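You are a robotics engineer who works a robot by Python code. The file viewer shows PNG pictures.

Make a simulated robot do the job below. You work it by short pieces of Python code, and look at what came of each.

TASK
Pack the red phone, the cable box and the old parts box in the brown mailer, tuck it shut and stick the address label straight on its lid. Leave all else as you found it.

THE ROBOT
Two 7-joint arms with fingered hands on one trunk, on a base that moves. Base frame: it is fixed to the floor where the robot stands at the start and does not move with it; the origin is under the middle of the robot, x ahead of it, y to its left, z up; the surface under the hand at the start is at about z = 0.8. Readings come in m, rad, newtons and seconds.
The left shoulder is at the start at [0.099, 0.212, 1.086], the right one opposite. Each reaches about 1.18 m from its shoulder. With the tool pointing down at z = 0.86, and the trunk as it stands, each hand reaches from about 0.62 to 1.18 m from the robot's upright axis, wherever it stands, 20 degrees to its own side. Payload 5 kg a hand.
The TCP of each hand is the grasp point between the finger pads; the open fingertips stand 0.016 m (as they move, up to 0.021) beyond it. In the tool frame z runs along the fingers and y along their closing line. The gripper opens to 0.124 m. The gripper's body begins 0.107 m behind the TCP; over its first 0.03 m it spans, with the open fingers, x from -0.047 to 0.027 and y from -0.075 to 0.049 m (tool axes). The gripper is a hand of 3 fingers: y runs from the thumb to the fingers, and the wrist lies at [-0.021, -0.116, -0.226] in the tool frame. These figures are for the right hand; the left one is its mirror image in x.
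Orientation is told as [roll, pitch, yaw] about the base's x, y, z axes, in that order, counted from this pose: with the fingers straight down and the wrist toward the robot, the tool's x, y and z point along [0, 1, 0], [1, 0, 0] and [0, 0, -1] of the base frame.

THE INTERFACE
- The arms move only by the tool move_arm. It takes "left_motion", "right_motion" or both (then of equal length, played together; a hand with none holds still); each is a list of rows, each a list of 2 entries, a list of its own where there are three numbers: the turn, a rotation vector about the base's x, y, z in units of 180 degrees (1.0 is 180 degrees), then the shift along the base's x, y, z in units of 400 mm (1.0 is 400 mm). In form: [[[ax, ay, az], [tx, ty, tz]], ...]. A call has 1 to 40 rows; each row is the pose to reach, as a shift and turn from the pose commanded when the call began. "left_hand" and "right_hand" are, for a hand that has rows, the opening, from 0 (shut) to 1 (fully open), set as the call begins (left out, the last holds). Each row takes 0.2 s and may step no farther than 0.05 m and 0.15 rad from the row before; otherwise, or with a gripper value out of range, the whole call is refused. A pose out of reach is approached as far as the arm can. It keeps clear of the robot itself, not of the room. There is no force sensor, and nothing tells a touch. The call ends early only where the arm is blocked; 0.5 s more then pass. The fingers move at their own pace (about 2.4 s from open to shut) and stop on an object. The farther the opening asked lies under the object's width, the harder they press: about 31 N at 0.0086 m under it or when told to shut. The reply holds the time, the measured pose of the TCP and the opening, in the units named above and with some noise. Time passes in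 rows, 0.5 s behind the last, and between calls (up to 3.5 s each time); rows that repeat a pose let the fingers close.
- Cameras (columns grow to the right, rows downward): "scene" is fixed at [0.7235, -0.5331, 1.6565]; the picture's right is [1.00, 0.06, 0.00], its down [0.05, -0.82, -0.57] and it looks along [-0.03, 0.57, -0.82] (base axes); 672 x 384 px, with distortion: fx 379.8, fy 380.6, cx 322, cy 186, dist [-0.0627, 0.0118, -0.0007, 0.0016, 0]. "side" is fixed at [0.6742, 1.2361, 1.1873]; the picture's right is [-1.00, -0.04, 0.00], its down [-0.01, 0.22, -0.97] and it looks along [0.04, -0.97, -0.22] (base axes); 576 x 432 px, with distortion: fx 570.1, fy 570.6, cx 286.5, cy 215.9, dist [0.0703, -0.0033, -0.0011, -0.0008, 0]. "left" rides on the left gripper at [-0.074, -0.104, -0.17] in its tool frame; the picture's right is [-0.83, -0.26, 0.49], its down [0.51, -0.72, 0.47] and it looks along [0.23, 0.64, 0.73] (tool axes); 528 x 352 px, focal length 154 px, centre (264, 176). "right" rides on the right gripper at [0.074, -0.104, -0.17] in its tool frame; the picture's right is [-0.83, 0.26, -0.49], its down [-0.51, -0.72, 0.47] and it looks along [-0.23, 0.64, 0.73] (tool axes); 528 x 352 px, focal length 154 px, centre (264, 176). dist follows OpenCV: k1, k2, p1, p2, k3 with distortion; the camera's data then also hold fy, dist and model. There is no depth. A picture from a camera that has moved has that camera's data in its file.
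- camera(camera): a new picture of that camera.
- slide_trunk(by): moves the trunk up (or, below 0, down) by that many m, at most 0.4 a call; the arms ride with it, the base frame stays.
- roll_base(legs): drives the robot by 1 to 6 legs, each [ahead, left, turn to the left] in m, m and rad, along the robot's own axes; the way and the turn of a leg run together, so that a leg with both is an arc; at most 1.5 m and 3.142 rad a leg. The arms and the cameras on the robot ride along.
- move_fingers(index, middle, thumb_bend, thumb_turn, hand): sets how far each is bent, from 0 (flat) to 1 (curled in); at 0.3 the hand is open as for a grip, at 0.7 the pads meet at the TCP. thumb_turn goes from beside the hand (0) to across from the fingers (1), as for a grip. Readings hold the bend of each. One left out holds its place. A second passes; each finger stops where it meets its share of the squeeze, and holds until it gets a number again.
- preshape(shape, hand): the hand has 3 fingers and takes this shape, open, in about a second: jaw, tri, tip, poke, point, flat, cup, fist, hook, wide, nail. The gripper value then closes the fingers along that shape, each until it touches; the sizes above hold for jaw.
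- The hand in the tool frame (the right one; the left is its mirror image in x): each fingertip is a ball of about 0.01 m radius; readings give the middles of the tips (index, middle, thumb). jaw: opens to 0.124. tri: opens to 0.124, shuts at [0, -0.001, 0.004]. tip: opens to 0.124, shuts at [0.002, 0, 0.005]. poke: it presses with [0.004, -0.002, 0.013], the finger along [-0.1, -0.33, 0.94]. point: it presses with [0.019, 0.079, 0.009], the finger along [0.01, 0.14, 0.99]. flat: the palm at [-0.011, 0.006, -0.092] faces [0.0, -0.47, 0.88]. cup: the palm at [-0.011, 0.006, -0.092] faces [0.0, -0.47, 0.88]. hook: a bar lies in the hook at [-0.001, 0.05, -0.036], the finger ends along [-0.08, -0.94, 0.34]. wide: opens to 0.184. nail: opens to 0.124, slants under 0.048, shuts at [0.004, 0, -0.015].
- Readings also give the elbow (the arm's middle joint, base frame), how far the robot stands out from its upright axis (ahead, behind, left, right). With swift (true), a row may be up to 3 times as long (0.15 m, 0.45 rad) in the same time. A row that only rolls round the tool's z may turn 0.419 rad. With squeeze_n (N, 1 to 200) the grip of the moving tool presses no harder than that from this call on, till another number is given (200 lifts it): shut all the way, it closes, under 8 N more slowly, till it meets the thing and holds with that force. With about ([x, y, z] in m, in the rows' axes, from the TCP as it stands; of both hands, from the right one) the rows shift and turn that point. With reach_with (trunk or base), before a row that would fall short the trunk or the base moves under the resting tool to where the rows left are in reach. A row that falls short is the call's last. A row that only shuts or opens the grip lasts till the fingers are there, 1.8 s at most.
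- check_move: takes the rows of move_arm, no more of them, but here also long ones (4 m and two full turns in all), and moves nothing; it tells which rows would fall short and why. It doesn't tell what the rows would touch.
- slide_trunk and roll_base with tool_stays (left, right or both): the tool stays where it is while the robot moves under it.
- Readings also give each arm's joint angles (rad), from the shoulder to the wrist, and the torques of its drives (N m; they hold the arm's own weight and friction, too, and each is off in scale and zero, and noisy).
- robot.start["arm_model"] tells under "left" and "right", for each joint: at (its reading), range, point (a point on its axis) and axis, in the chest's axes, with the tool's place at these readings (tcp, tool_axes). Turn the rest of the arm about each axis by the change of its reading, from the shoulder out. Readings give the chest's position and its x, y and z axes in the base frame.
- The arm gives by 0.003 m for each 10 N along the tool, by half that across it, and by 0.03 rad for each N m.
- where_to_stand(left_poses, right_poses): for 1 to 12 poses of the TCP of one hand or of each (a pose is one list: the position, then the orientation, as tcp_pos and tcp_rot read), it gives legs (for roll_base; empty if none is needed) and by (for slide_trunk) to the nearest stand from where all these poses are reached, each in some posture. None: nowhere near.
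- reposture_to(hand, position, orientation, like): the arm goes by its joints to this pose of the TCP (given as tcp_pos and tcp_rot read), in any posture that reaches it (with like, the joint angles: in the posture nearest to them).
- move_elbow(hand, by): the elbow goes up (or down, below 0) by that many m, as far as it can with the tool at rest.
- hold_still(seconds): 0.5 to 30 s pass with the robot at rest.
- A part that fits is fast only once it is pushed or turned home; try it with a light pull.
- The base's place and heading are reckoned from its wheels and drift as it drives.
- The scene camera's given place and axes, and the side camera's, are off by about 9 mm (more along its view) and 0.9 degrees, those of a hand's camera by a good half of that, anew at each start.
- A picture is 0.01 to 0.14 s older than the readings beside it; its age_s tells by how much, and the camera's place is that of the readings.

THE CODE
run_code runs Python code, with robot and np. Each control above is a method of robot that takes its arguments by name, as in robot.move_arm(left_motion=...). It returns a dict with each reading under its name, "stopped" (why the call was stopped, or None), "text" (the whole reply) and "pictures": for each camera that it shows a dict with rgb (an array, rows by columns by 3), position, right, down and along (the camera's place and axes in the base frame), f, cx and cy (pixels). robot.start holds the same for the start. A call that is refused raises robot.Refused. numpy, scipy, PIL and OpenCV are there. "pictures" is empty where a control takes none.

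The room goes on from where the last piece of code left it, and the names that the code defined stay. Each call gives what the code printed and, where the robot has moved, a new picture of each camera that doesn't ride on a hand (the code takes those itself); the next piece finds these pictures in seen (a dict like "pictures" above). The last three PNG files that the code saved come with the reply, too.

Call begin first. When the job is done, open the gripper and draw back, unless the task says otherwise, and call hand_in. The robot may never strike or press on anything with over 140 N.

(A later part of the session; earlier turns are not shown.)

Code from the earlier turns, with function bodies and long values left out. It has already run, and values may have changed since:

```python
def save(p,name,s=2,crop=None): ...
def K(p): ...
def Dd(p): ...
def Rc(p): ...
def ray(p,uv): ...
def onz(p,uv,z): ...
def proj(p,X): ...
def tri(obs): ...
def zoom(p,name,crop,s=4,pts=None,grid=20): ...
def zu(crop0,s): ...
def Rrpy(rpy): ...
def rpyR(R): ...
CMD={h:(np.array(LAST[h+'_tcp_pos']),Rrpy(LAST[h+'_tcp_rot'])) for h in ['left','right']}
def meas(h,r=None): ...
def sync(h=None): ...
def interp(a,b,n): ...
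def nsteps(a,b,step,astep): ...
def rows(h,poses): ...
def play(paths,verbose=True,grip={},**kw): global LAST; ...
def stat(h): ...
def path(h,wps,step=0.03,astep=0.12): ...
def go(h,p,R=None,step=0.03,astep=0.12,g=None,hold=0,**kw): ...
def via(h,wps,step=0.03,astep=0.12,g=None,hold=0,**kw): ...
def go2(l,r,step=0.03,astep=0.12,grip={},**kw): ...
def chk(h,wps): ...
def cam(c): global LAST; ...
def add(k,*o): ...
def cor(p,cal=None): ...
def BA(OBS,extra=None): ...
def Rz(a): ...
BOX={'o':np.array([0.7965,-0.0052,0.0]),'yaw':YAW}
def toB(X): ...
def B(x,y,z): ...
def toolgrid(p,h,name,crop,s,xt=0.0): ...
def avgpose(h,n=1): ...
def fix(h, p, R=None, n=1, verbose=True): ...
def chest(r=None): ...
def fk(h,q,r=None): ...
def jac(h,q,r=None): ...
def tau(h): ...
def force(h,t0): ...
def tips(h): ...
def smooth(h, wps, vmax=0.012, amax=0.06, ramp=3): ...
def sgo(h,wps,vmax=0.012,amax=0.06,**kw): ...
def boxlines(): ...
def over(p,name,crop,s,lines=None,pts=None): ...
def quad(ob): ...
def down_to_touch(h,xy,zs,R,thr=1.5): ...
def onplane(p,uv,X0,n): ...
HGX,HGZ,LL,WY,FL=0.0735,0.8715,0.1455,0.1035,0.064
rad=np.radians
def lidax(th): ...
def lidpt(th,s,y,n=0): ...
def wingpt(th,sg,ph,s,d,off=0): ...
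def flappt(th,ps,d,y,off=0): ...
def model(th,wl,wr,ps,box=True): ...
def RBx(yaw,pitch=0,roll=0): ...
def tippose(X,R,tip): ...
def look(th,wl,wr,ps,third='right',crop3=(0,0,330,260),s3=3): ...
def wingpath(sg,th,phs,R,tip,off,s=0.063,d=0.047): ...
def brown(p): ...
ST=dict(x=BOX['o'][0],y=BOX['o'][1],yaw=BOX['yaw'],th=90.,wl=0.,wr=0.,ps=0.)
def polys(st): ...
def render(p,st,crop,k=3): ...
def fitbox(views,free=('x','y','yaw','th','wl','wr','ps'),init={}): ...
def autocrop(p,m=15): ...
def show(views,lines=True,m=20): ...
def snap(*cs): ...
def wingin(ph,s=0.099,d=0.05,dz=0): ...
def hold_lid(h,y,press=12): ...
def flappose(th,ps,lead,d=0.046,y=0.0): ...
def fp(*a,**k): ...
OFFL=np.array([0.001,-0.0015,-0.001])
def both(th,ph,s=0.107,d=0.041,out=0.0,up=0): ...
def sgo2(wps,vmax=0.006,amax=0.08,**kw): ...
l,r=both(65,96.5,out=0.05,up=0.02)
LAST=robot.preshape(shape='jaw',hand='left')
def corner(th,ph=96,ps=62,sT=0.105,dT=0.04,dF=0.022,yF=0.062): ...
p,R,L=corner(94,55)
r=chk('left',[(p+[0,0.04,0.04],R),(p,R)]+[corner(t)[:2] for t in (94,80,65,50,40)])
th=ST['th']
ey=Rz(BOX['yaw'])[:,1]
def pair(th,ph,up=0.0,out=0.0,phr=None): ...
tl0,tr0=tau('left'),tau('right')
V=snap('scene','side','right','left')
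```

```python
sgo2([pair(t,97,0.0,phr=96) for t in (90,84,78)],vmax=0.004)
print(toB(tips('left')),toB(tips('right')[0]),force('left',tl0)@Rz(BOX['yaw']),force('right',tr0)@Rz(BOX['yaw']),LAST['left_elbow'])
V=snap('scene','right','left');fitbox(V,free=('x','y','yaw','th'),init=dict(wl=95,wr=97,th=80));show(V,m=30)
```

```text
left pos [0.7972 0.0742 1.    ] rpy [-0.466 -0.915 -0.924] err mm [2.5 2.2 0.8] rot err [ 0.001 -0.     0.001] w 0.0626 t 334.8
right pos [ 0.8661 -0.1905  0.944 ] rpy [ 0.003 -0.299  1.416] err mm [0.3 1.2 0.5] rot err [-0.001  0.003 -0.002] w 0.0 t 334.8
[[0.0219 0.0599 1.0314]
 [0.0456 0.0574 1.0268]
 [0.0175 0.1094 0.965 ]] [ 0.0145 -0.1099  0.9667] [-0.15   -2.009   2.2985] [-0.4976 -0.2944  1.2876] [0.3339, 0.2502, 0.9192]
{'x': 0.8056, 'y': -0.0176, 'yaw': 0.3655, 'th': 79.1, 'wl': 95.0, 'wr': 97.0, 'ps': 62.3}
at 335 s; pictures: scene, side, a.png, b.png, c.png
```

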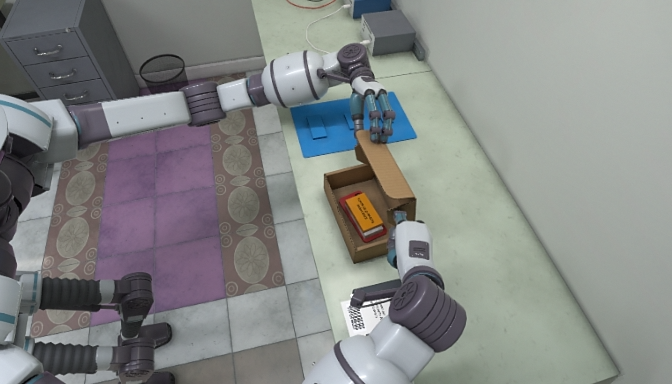

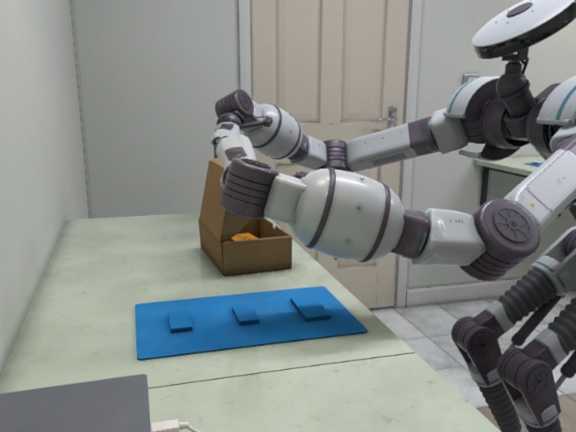

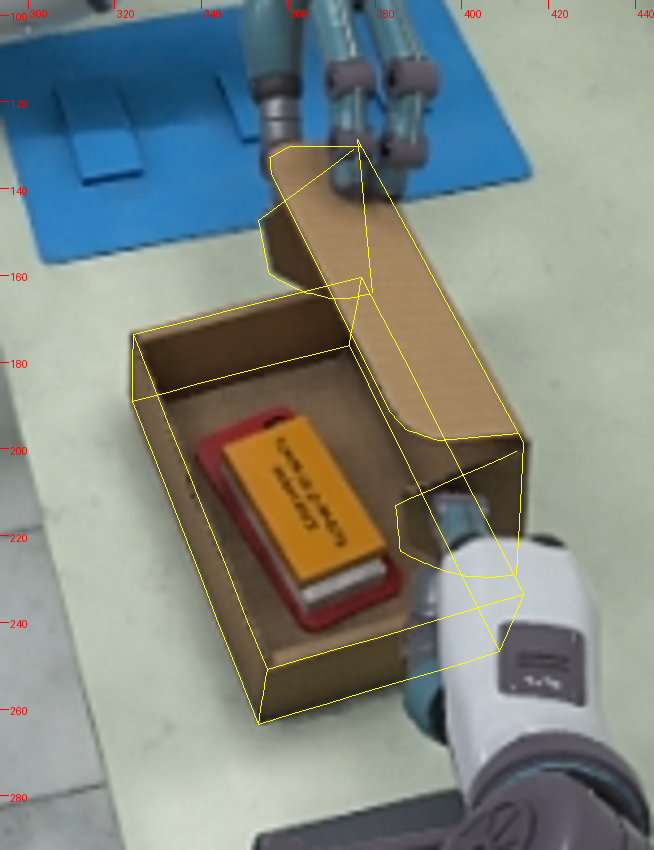

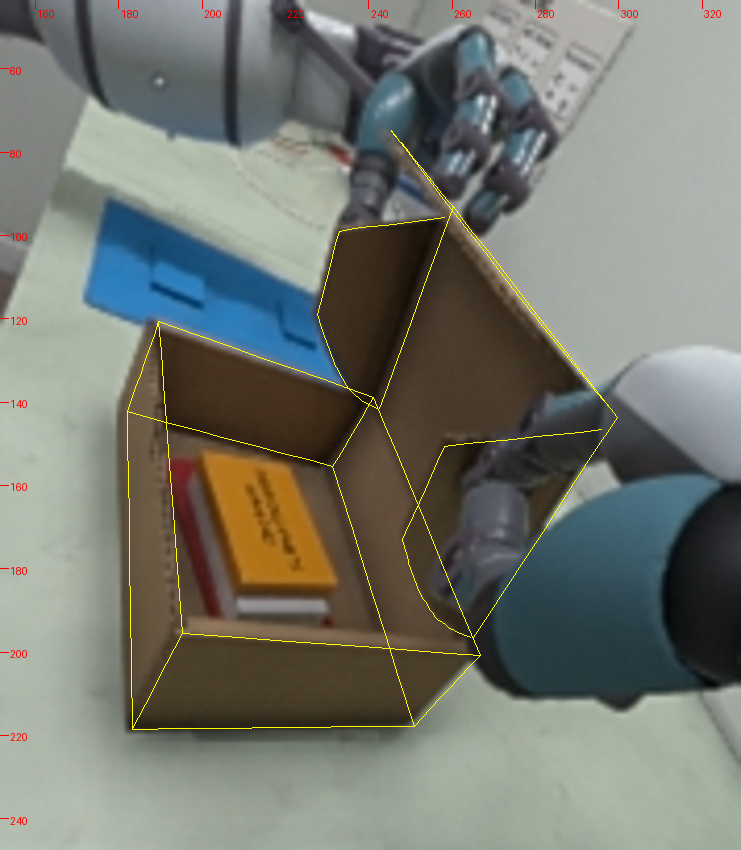

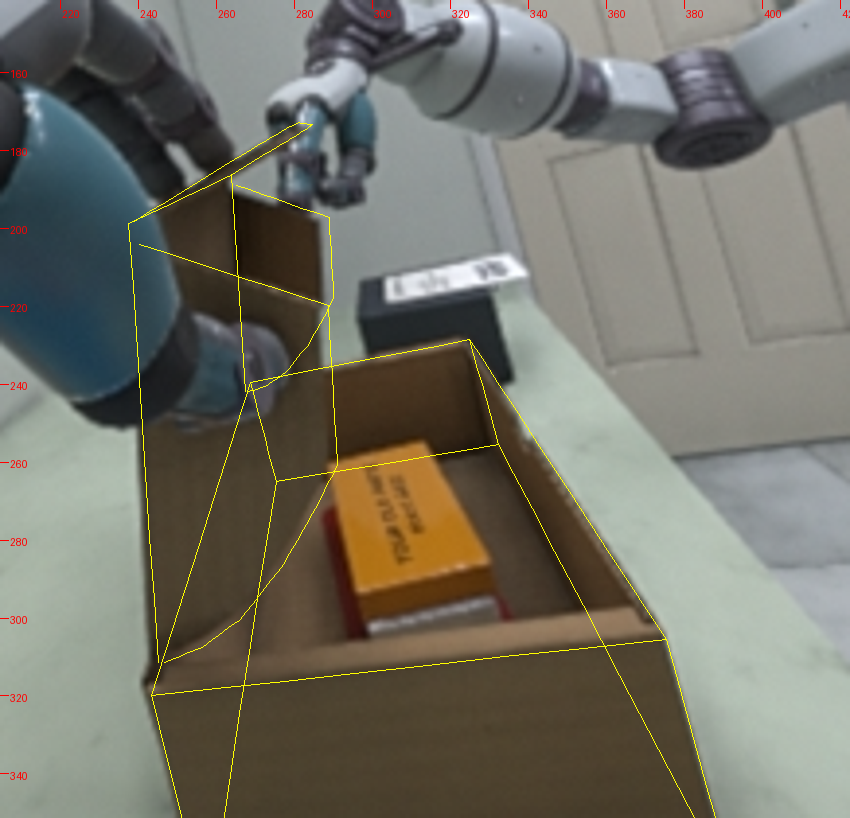

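```python
HGX=0.075
sgo2([pair(t,97,0.0,phr=96) for t in (72,65,58)],vmax=0.004)
print(toB(tips('left')),toB(tips('right')[0]),force('left',tl0)@Rz(BOX['yaw']),force('right',tr0)@Rz(BOX['yaw']),LAST['left_elbow'])
V=snap('scene','right','left');fitbox(V,free=('x','y','yaw','th','ps'),init=dict(wl=95,wr=97,th=60));show(V,m=30)
```

```text
left pos [0.7572 0.0591 0.975 ] rpy [ 0.119 -0.93  -1.398] err mm [0.9 2.9 2.1] rot err [ 0.    -0.002  0.004] w 0.0632 t 338.2
right pos [ 0.8378 -0.2021  0.9167] rpy [ 0.003 -0.299  1.416] err mm [0.4 1.6 0.6] rot err [-0.001  0.003 -0.002] w 0.1186 t 338.2
[[-0.0322  0.0623  1.0049]
 [-0.0088  0.0591  1.0054]
 [-0.0129  0.1115  0.9376]] [-0.0159 -0.1106  0.9405] [-0.9067 -3.7413  4.2154] [0.3366 1.5808 0.807 ] [0.2904, 0.2689, 0.882]
{'x': 0.806, 'y': -0.0183, 'yaw': 0.3672, 'th': 58.0, 'wl': 95.0, 'wr': 97.0, 'ps': 63.3}
at 338 s; pictures: scene, side, a.png, b.png, c.png
```

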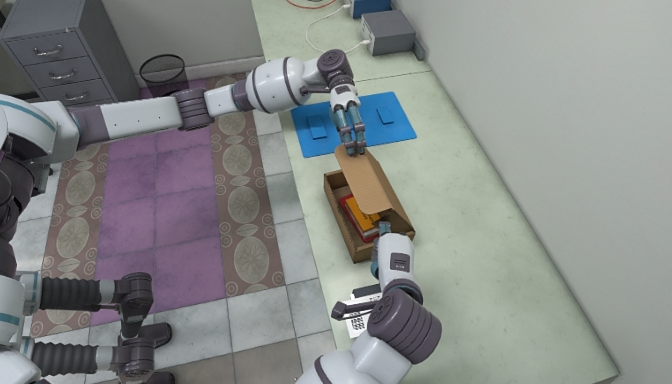

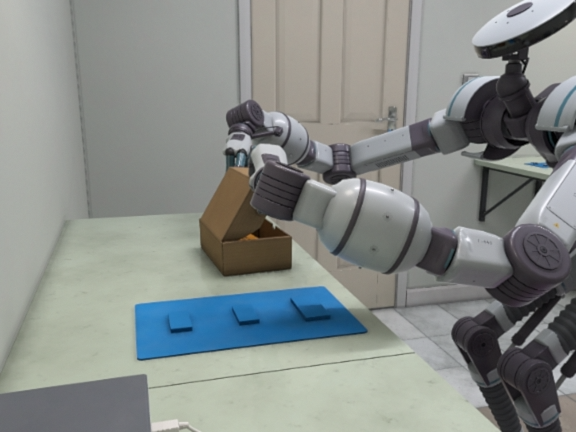

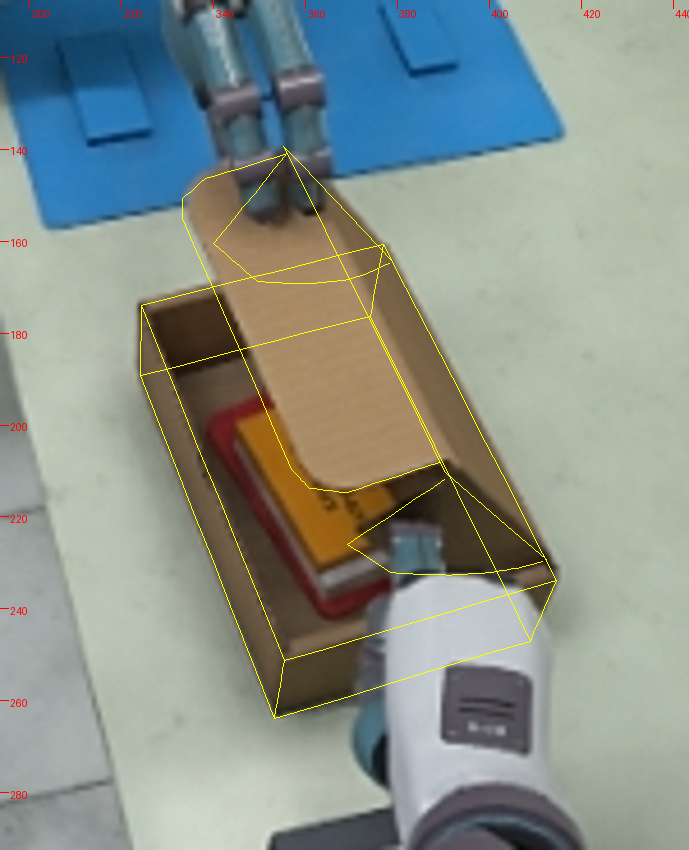

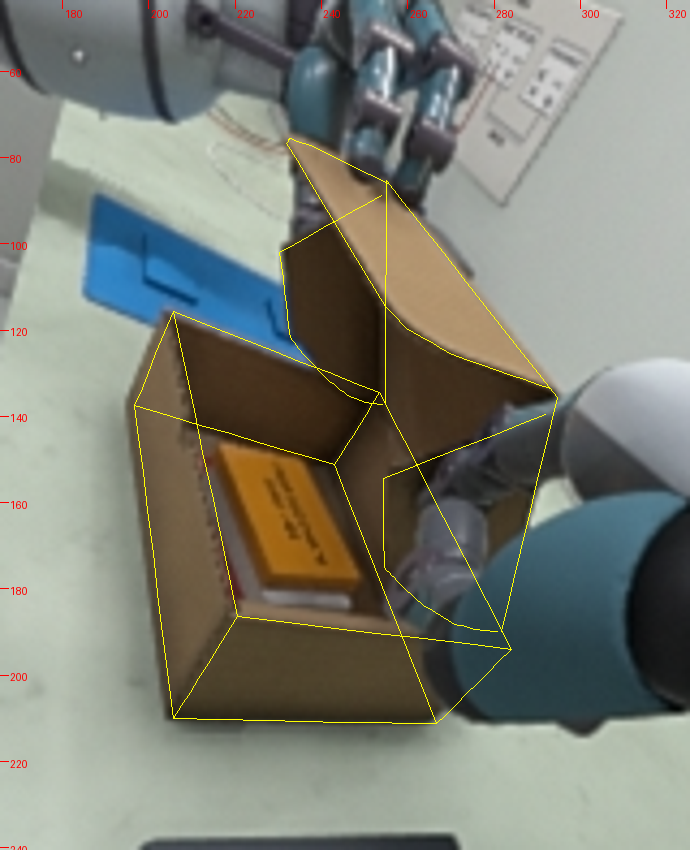

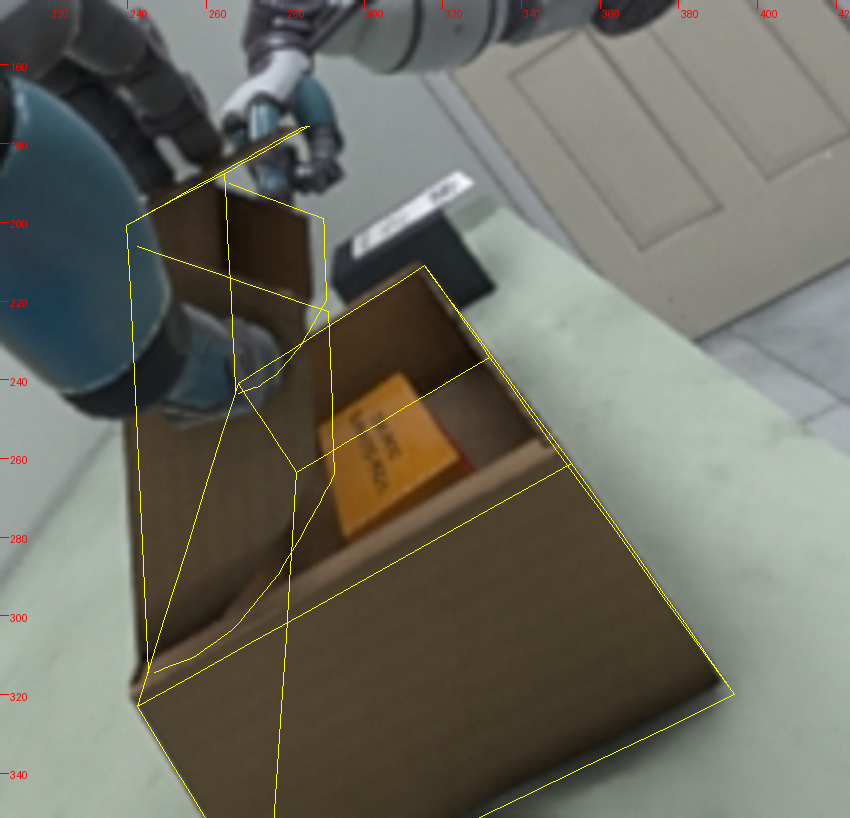

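```python
sgo2([pair(t,96,0.0,phr=95) for t in (52,45,38)],vmax=0.004)
print(toB(tips('left')),toB(tips('right')[0]),force('left',tl0)@Rz(BOX['yaw']),force('right',tr0)@Rz(BOX['yaw']),LAST['left_elbow'])
V=snap('scene','right','left');fitbox(V,free=('x','y','yaw','th','ps'),init=dict(wl=93,wr=95,th=40));show(V,m=30,lines=False)
```

```text
left pos [0.729  0.0475 0.9349] rpy [ 0.613 -0.794 -1.782] err mm [-0.1  2.   0.6] rot err [ 0.001  0.002 -0.002] w 0.0622 t 341.8
right pos [ 0.8209 -0.2124  0.8812] rpy [ 0.003 -0.299  1.416] err mm [-0.8 -0.9  0.7] rot err [-0.001  0.003 -0.002] w 0.1186 t 341.8
[[-0.0707  0.0636  0.9576]
 [-0.0486  0.0599  0.9677]
 [-0.031   0.1105  0.9028]] [-0.0346 -0.1122  0.9035] [-1.5374 -5.8773  5.5207] [0.3398 1.7762 0.826 ] [0.2492, 0.2768, 0.845]
{'x': 0.8057, 'y': -0.0186, 'yaw': 0.3758, 'th': 38.6, 'wl': 93.0, 'wr': 95.0, 'ps': 65.7}
at 342 s; pictures: scene, side, a.png, b.png, c.png
```

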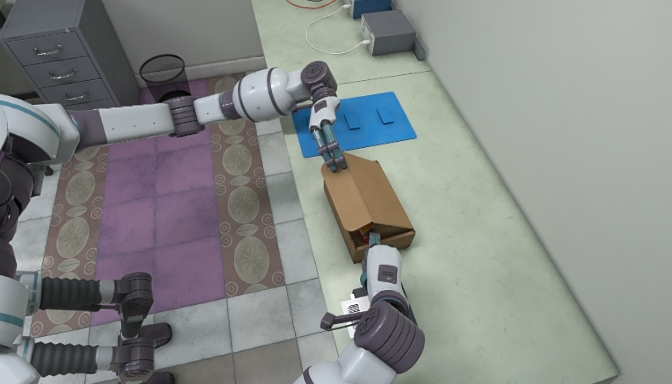

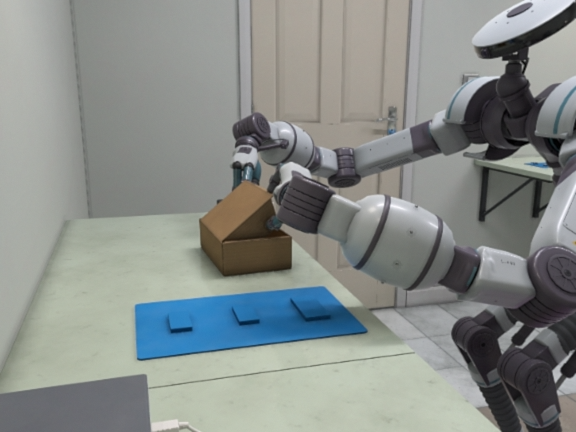

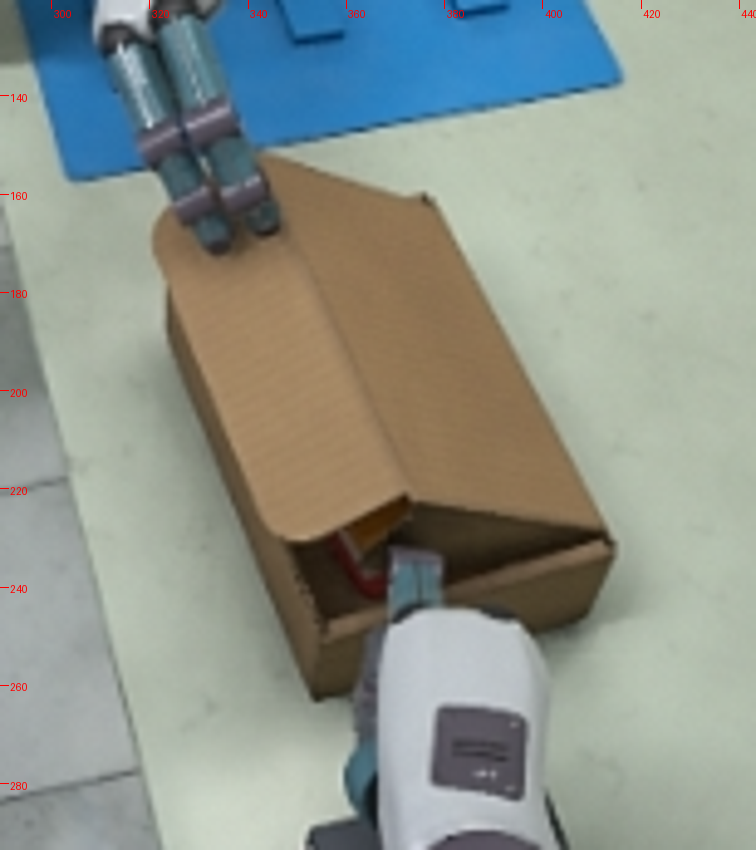

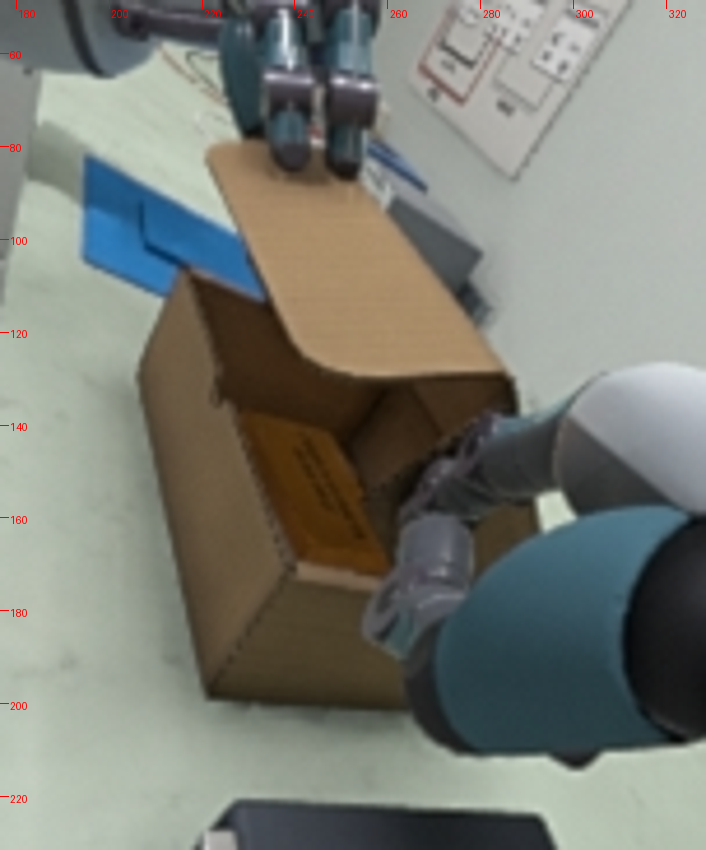

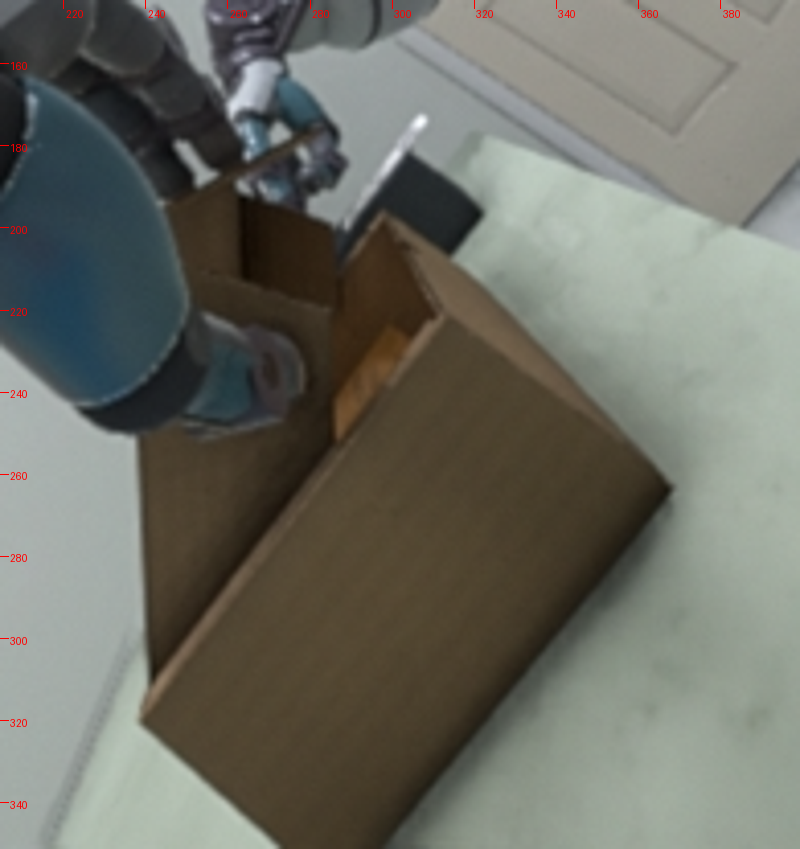

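```python
HGX=0.0745
p,R=CMD['right']
sgo('right',[(p-ey*0.03+[0,0,0.015],R),(p-ey*0.07+[0,0,0.12],R)],vmax=0.012)
LAST=robot.preshape(shape='jaw',hand='right')
def tuckpose(th,ps,L=0.067,dT=0.038,y=-0.005,lift=0.0):
    T=flappt(th,ps,dT,y,0.011)
    e,m=lidax(th); h0=np.array([HGX,y,HGZ]); nT=(T-h0)@m; sT=(T-h0)@e
    dn=nT+0.0115; ds=np.sqrt(L*L-dn*dn); F=h0+e*(sT-ds)-m*0.0115
    v=(F-T)/L; pitch=-np.arctan2(v[2],v[0]); R=RBx(0,pitch)
    return B(*T)-R@np.array([0,-L/2,0.0035])+[0,0,lift],R,sT-ds,np.degrees(pitch)
for a in [(39,64),(34,80),(30,95),(27,108),(22,108),(19,106)]: print(a,toB(tuckpose(*a)[0]),tuckpose(*a)[2:],flappt(*a,0.064,0))
p,R=tuckpose(39,64,lift=0.06)[:2]
r=chk('right',[(p+[0,0,0.03]-ey*0.08,R),(p,R)]+[tuckpose(*a)[:2] for a in [(39,64),(30,95),(22,108)]])
sgo('right',[(p+[0,0,0.03]-ey*0.08,R),(p,R)],vmax=0.02,amax=0.08,grip={'right':0.047/0.124})
fix('right',*tuckpose(39,64,lift=0.02)[:2])
V=snap('scene','side','left');fitbox(V,free=('x','y','yaw','th','ps'),init=dict(wl=90,wr=90,th=40));show(V,m=40)
print(toB(tips('right')))
```

```text
right pos [ 0.8485 -0.2743  0.9996] rpy [ 0.003 -0.299  1.416] err mm [ 1.1  2.3 -0.9] rot err [-0.001  0.003 -0.002] w 0.0 t 345.4
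(39, 64) [-0.0441 -0.005   0.9596] (np.float64(0.11892478224438481), np.float64(1.4513970988784493)) [-0.0966  0.      0.936 ]
(34, 80) [-0.0481 -0.005   0.9428] (np.float64(0.11519454122377856), np.float64(-10.56195211291182)) [-0.0906  0.      0.9068]
(30, 95) [-0.0469 -0.005   0.9285] (np.float64(0.1089026909998958), np.float64(-18.67333485944393)) [-0.0786  0.      0.8862]
(27, 108) [-0.0424 -0.005   0.9179] (np.float64(0.10081406455863594), np.float64(-22.621469453645677)) [-0.0652  0.      0.8743]
(22, 108) [-0.046  -0.005   0.9075] (np.float64(0.10081406455863587), np.float64(-27.621469453645446)) [-0.0649  0.      0.8622]
(19, 106) [-0.049  -0.005   0.9016] (np.float64(0.10221900724116473), np.float64(-30.648697137051574)) [-0.0664  0.      0.855 ]
every row is in reach
right fingertips at the last pose, as now bent (base frame): [[0.821, -0.007, 0.937], [0.823, -0.032, 0.932], [0.709, -0.059, 0.873]]
right pos [ 0.7648 -0.039   1.0204] rpy [-0.002  0.02   0.376] err mm [-1.7  0.4  0.8] rot err [ 0.    -0.006  0.   ] w 0.0475 t 351.1
right pos [ 0.7685 -0.0371  0.9811] rpy [0.001 0.031 0.376] err mm [2.  2.3 1.5] rot err [-0.001  0.006  0.   ] w 0.0475 t 352.1
{'x': 0.8073, 'y': -0.0192, 'yaw': 0.3782, 'th': 37.5, 'wl': 90.0, 'wr': 90.0, 'ps': 76.6}
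[[-0.0104  0.0063  0.9748]
 [-0.0097 -0.0176  0.975 ]
 [-0.0767 -0.0022  0.9791]]
at 352 s; pictures: scene, side, a.png, b.png, c.png
```

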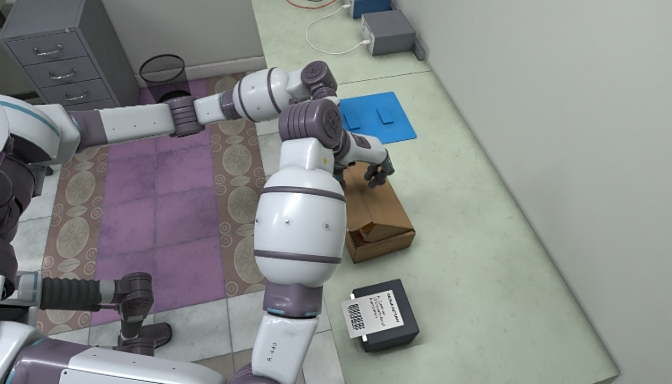

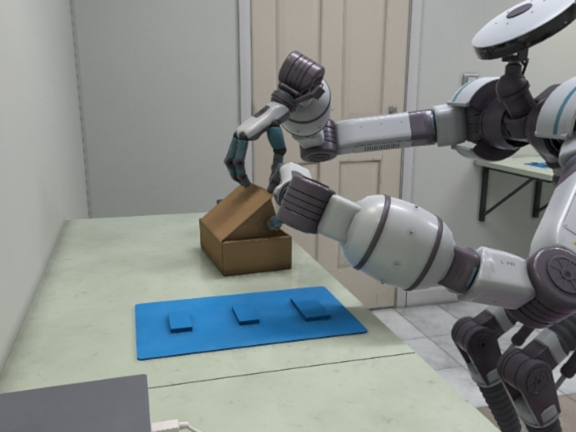

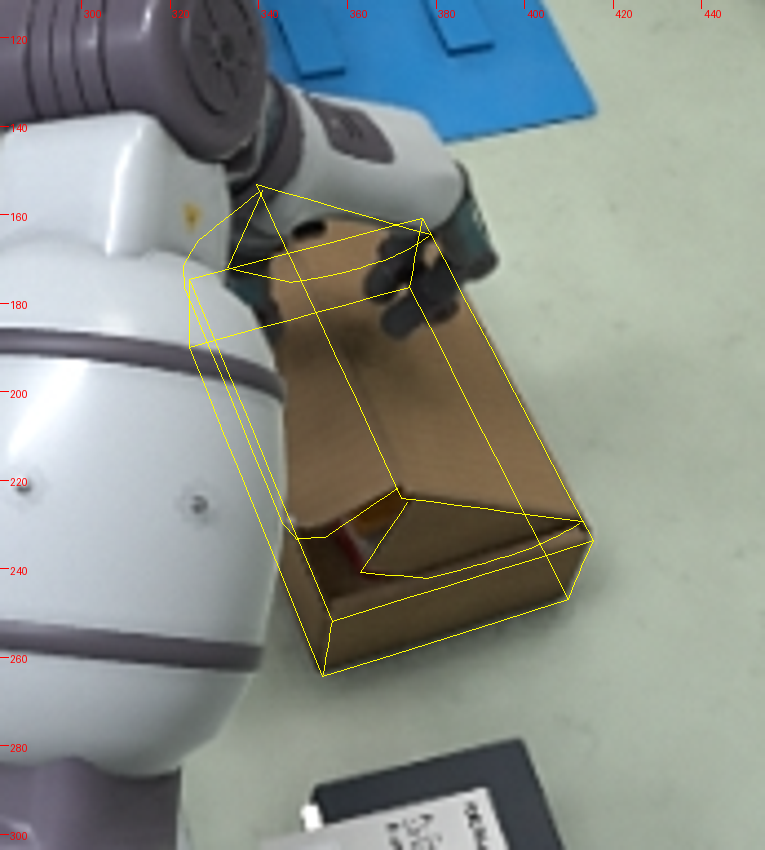

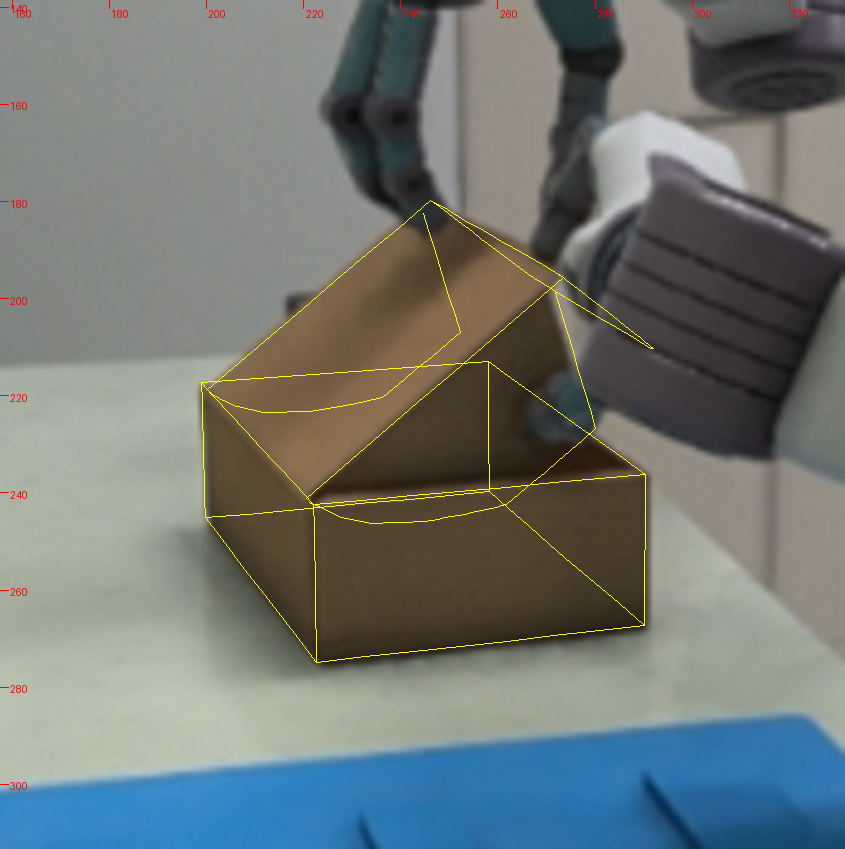

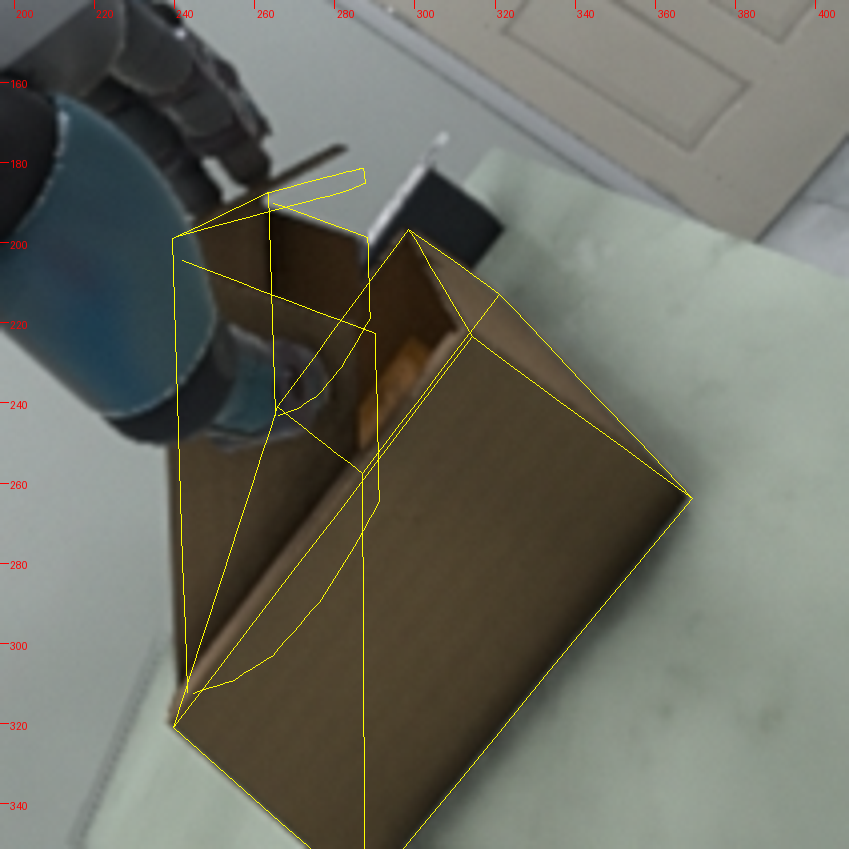

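```python
def setbox(**k):
    ST.update(k);BOX['o']=np.array([ST['x'],ST['y'],0]);BOX['yaw']=ST['yaw']
setbox(x=0.8062,y=-0.0183,yaw=0.372,th=39,ps=64)
OR=np.array([-0.001,-0.0015,-0.001])
def tp(*a,**k):
    p,R=tuckpose(*a,**k)[:2]; return p+OR,R
tr0=tau('right')
sgo('right',[tp(38.5,65)],vmax=0.005); print(force('right',tr0)@Rz(BOX['yaw']))
p,R=CMD['left']; ey=Rz(BOX['yaw'])[:,1]; ex=Rz(BOX['yaw'])[:,0]
sgo('left',[(p+ey*0.008+[0,0,0.008]-ex*0.003,R),(p+ey*0.08+[0,0,0.03],R),(B(0.03,0.24,0.93),RBx(rad(-80),-0.8))],vmax=0.012,amax=0.06)
print(LAST['left_elbow'],LAST['left_joint angles'])
V=snap('scene','side','left');fitbox(V,free=('x','y','yaw','th','ps'));show(V,m=40)
```

```text
right pos [ 0.7677 -0.0406  0.9565] rpy [0.    0.012 0.373] err mm [ 2.4  0.1 -0.7] rot err [-0.001  0.004  0.001] w 0.0473 t 354.2
[1.3268 1.2655 1.7421]
left pos [0.7462 0.2189 0.9294] rpy [-0.003 -0.798 -1.017] err mm [-0.7  2.7 -0.6] rot err [0.001 0.003 0.005] w 0.0627 t 358.6
[0.2255, 0.3221, 0.8975] [1.578, 0.712, -0.552, 1.18, 2.241, -1.283, -1.218]
{'x': 0.8068, 'y': -0.0161, 'yaw': 0.3749, 'th': 36.0, 'wl': 90.0, 'wr': 90.0, 'ps': 67.9}
at 359 s; pictures: scene, side, a.png, b.png, c.png
```

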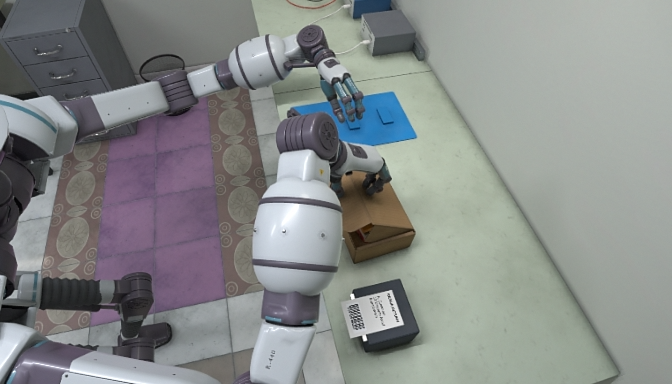

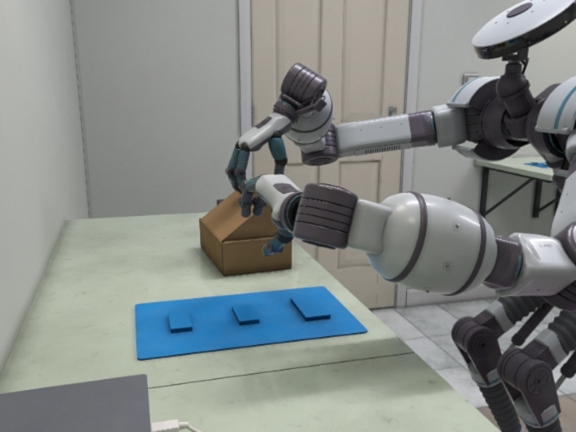

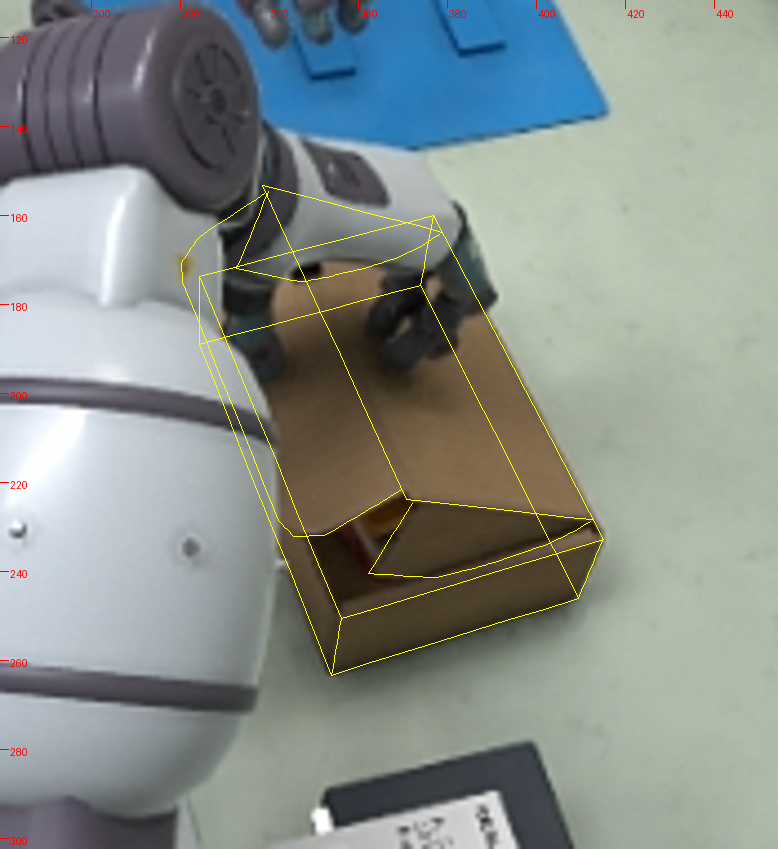

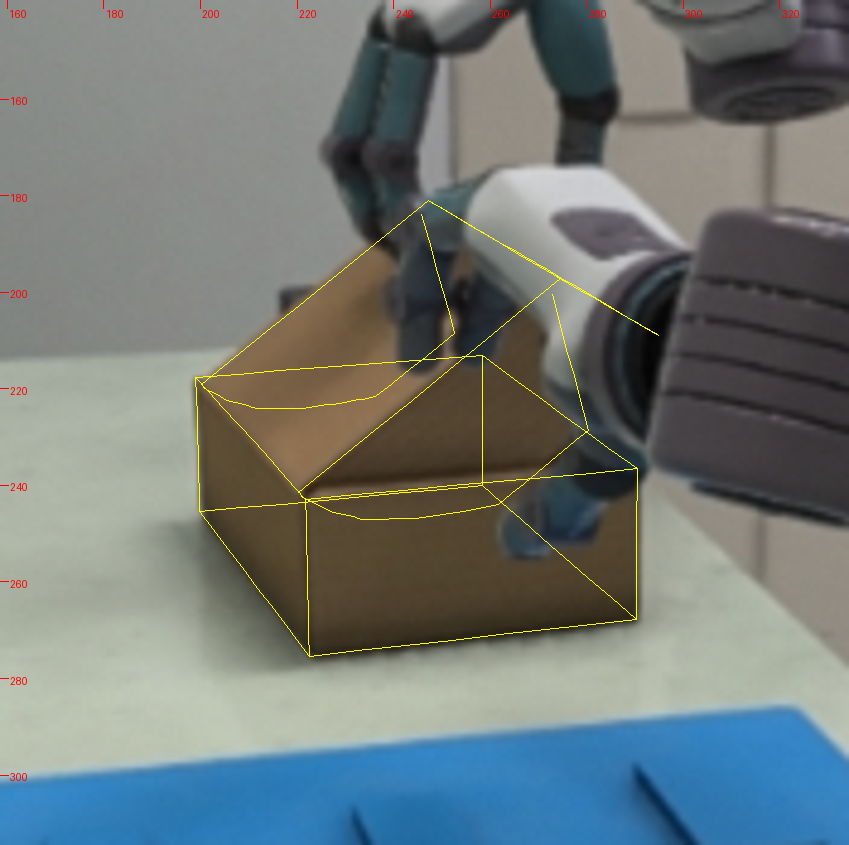

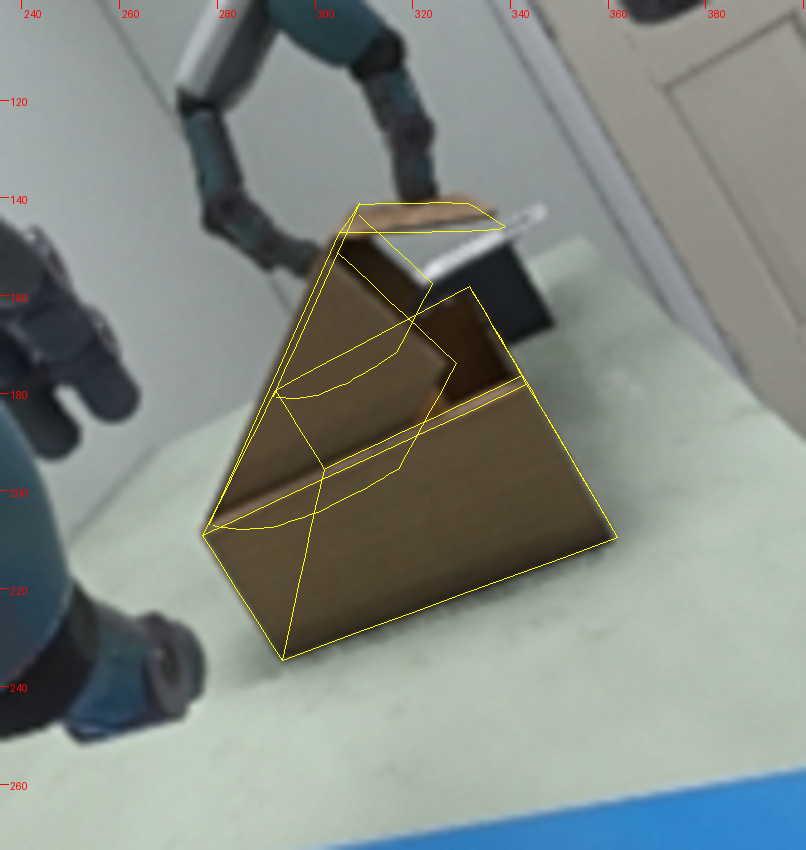

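```python
setbox(x=0.8065,y=-0.0172,yaw=0.373)
def prof(th=None,ps=None,name='c.png',c='left',m=25):
    if th is not None: ST['th']=th;ST['ps']=ps
    p=snap(c)[0]; cr,s_=autocrop(p,m); L=boxlines()+model(ST['th'],90,90,ST['ps'],box=False)[:3]+model(ST['th'],90,90,ST['ps'],box=False)[-7:]
    over(p,name,cr,s_,lines=L); return p
sgo('right',[tp(36,73),tp(34,82),tp(32,90),tp(31,96)],vmax=0.003,amax=0.04); print(force('right',tr0)@Rz(BOX['yaw']),toB(tips('right')))
prof(31,96);prof(name='a.png',c='scene');prof(name='b.png',c='right')
```

```text
right pos [ 0.7648 -0.0391  0.9279] rpy [ 0.002 -0.301  0.375] err mm [-0.2  0.8 -1.3] rot err [-0.002  0.01   0.003] w 0.0473 t 361.7
[-2.3537  0.4365  2.2566] [[-0.0143  0.0036  0.9325]
 [-0.0144 -0.021   0.9325]
 [-0.0784 -0.0052  0.9149]]
at 362 s; pictures: scene, side, c.png, a.png, b.png
```

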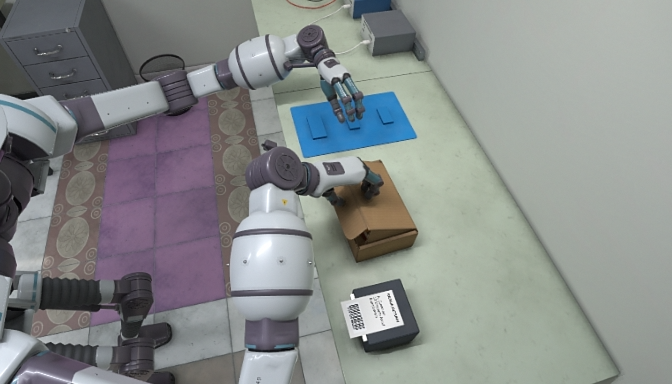

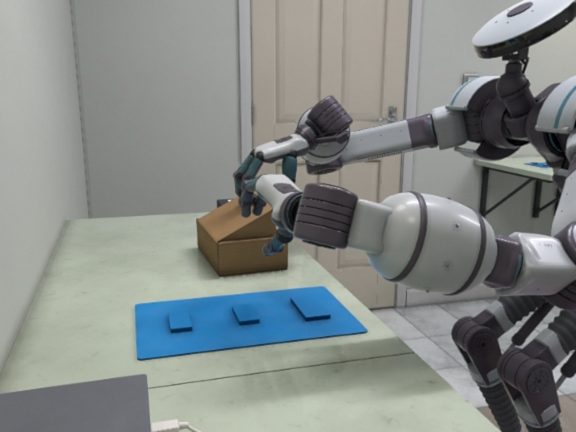

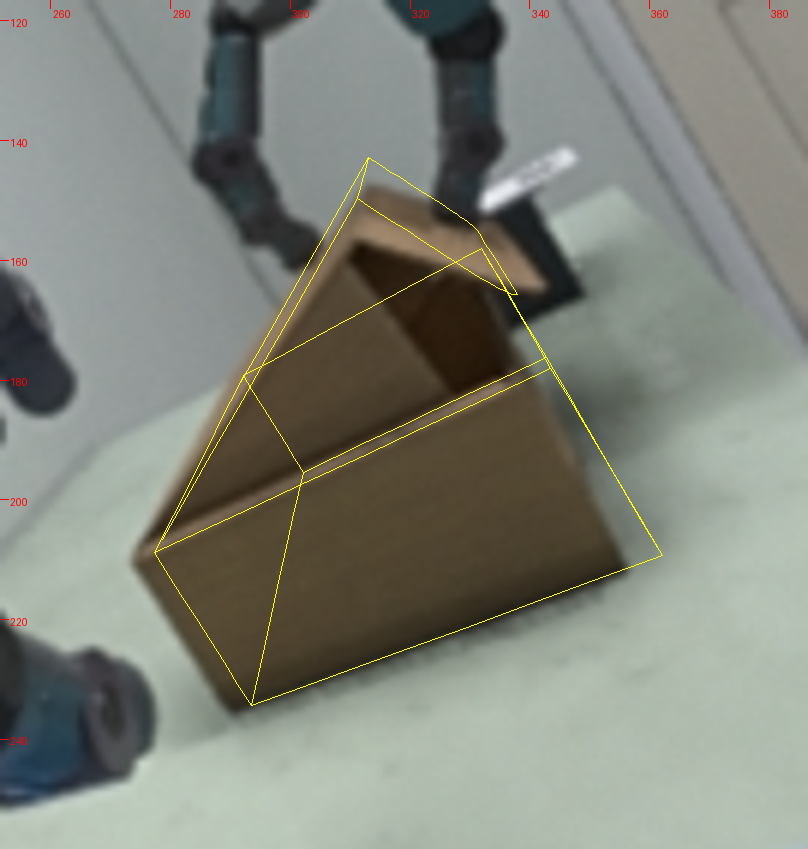

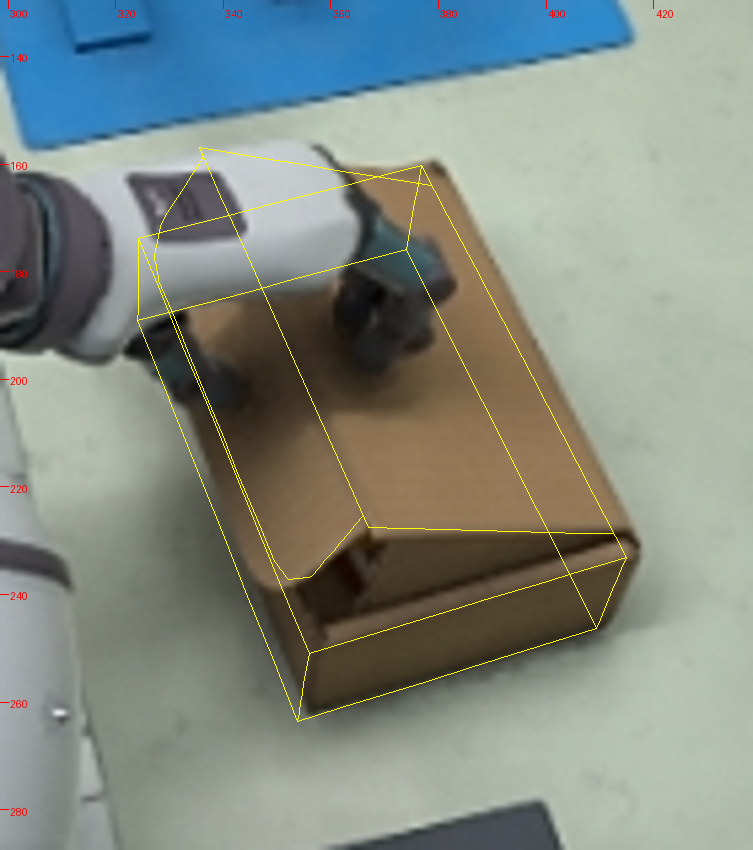

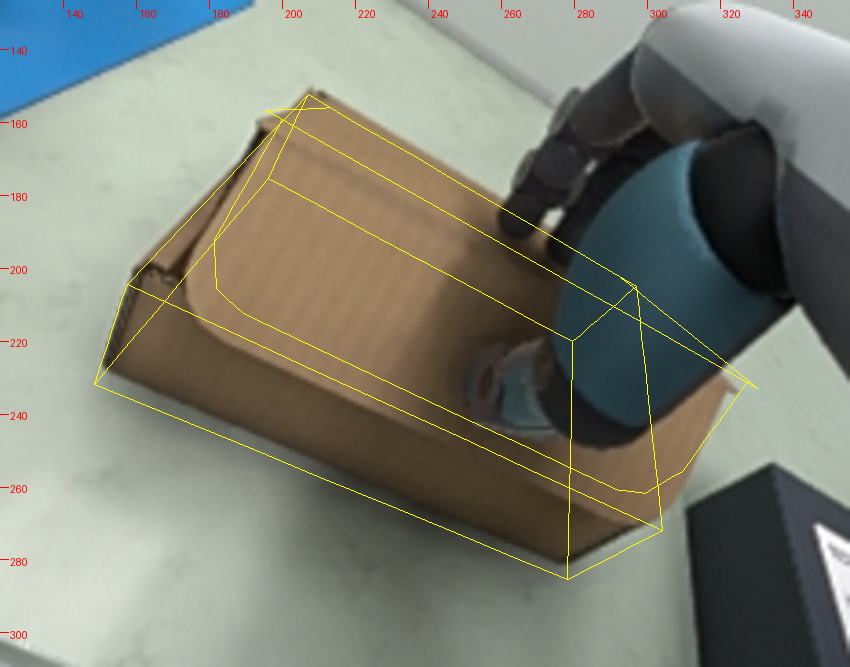

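```python
V=snap('scene','side','left','right');fitbox(V,free=('x','y','yaw','th','ps'),init=dict(x=0.814,y=-0.015,th=27,ps=78))
Rs=RBx(rad(-84),0.0)
wp=[(B(0.10,0.24,0.97),RBx(rad(-84),-0.3)),(B(0.125,0.05,0.93),Rs),(B(0.115,0.005,0.852),Rs),(B(0.097,0.005,0.852),Rs)]
r=chk('left',wp)
if 'every row' in r['text']:
    sgo('left',wp,vmax=0.015,amax=0.06); print(toB(tips('left')),LAST['left_joint angles'])
    V=snap('scene','side','left');show(V,m=40)
```

```text
{'x': 0.8129, 'y': -0.0138, 'yaw': 0.3634, 'th': 25.5, 'wl': 90.0, 'wr': 90.0, 'ps': 80.0}
every row is in reach
left fingertips at the last pose, as now bent (base frame): [[0.913, -0.013, 0.849], [0.935, -0.002, 0.847], [0.883, 0.065, 0.85]]
left pos [0.9011 0.0265 0.8527] rpy [-0.002  0.002 -1.102] err mm [-0.7  1.2  0.7] rot err [0.001 0.003 0.001] w 0.0627 t 368.8
[[ 0.0927 -0.035   0.8484]
 [ 0.1172 -0.033   0.8474]
 [ 0.0938  0.048   0.8495]] [2.005, 0.237, -1.07, 0.782, 1.642, -1.377, -0.979]
at 369 s; pictures: scene, side, a.png, b.png, c.png
```

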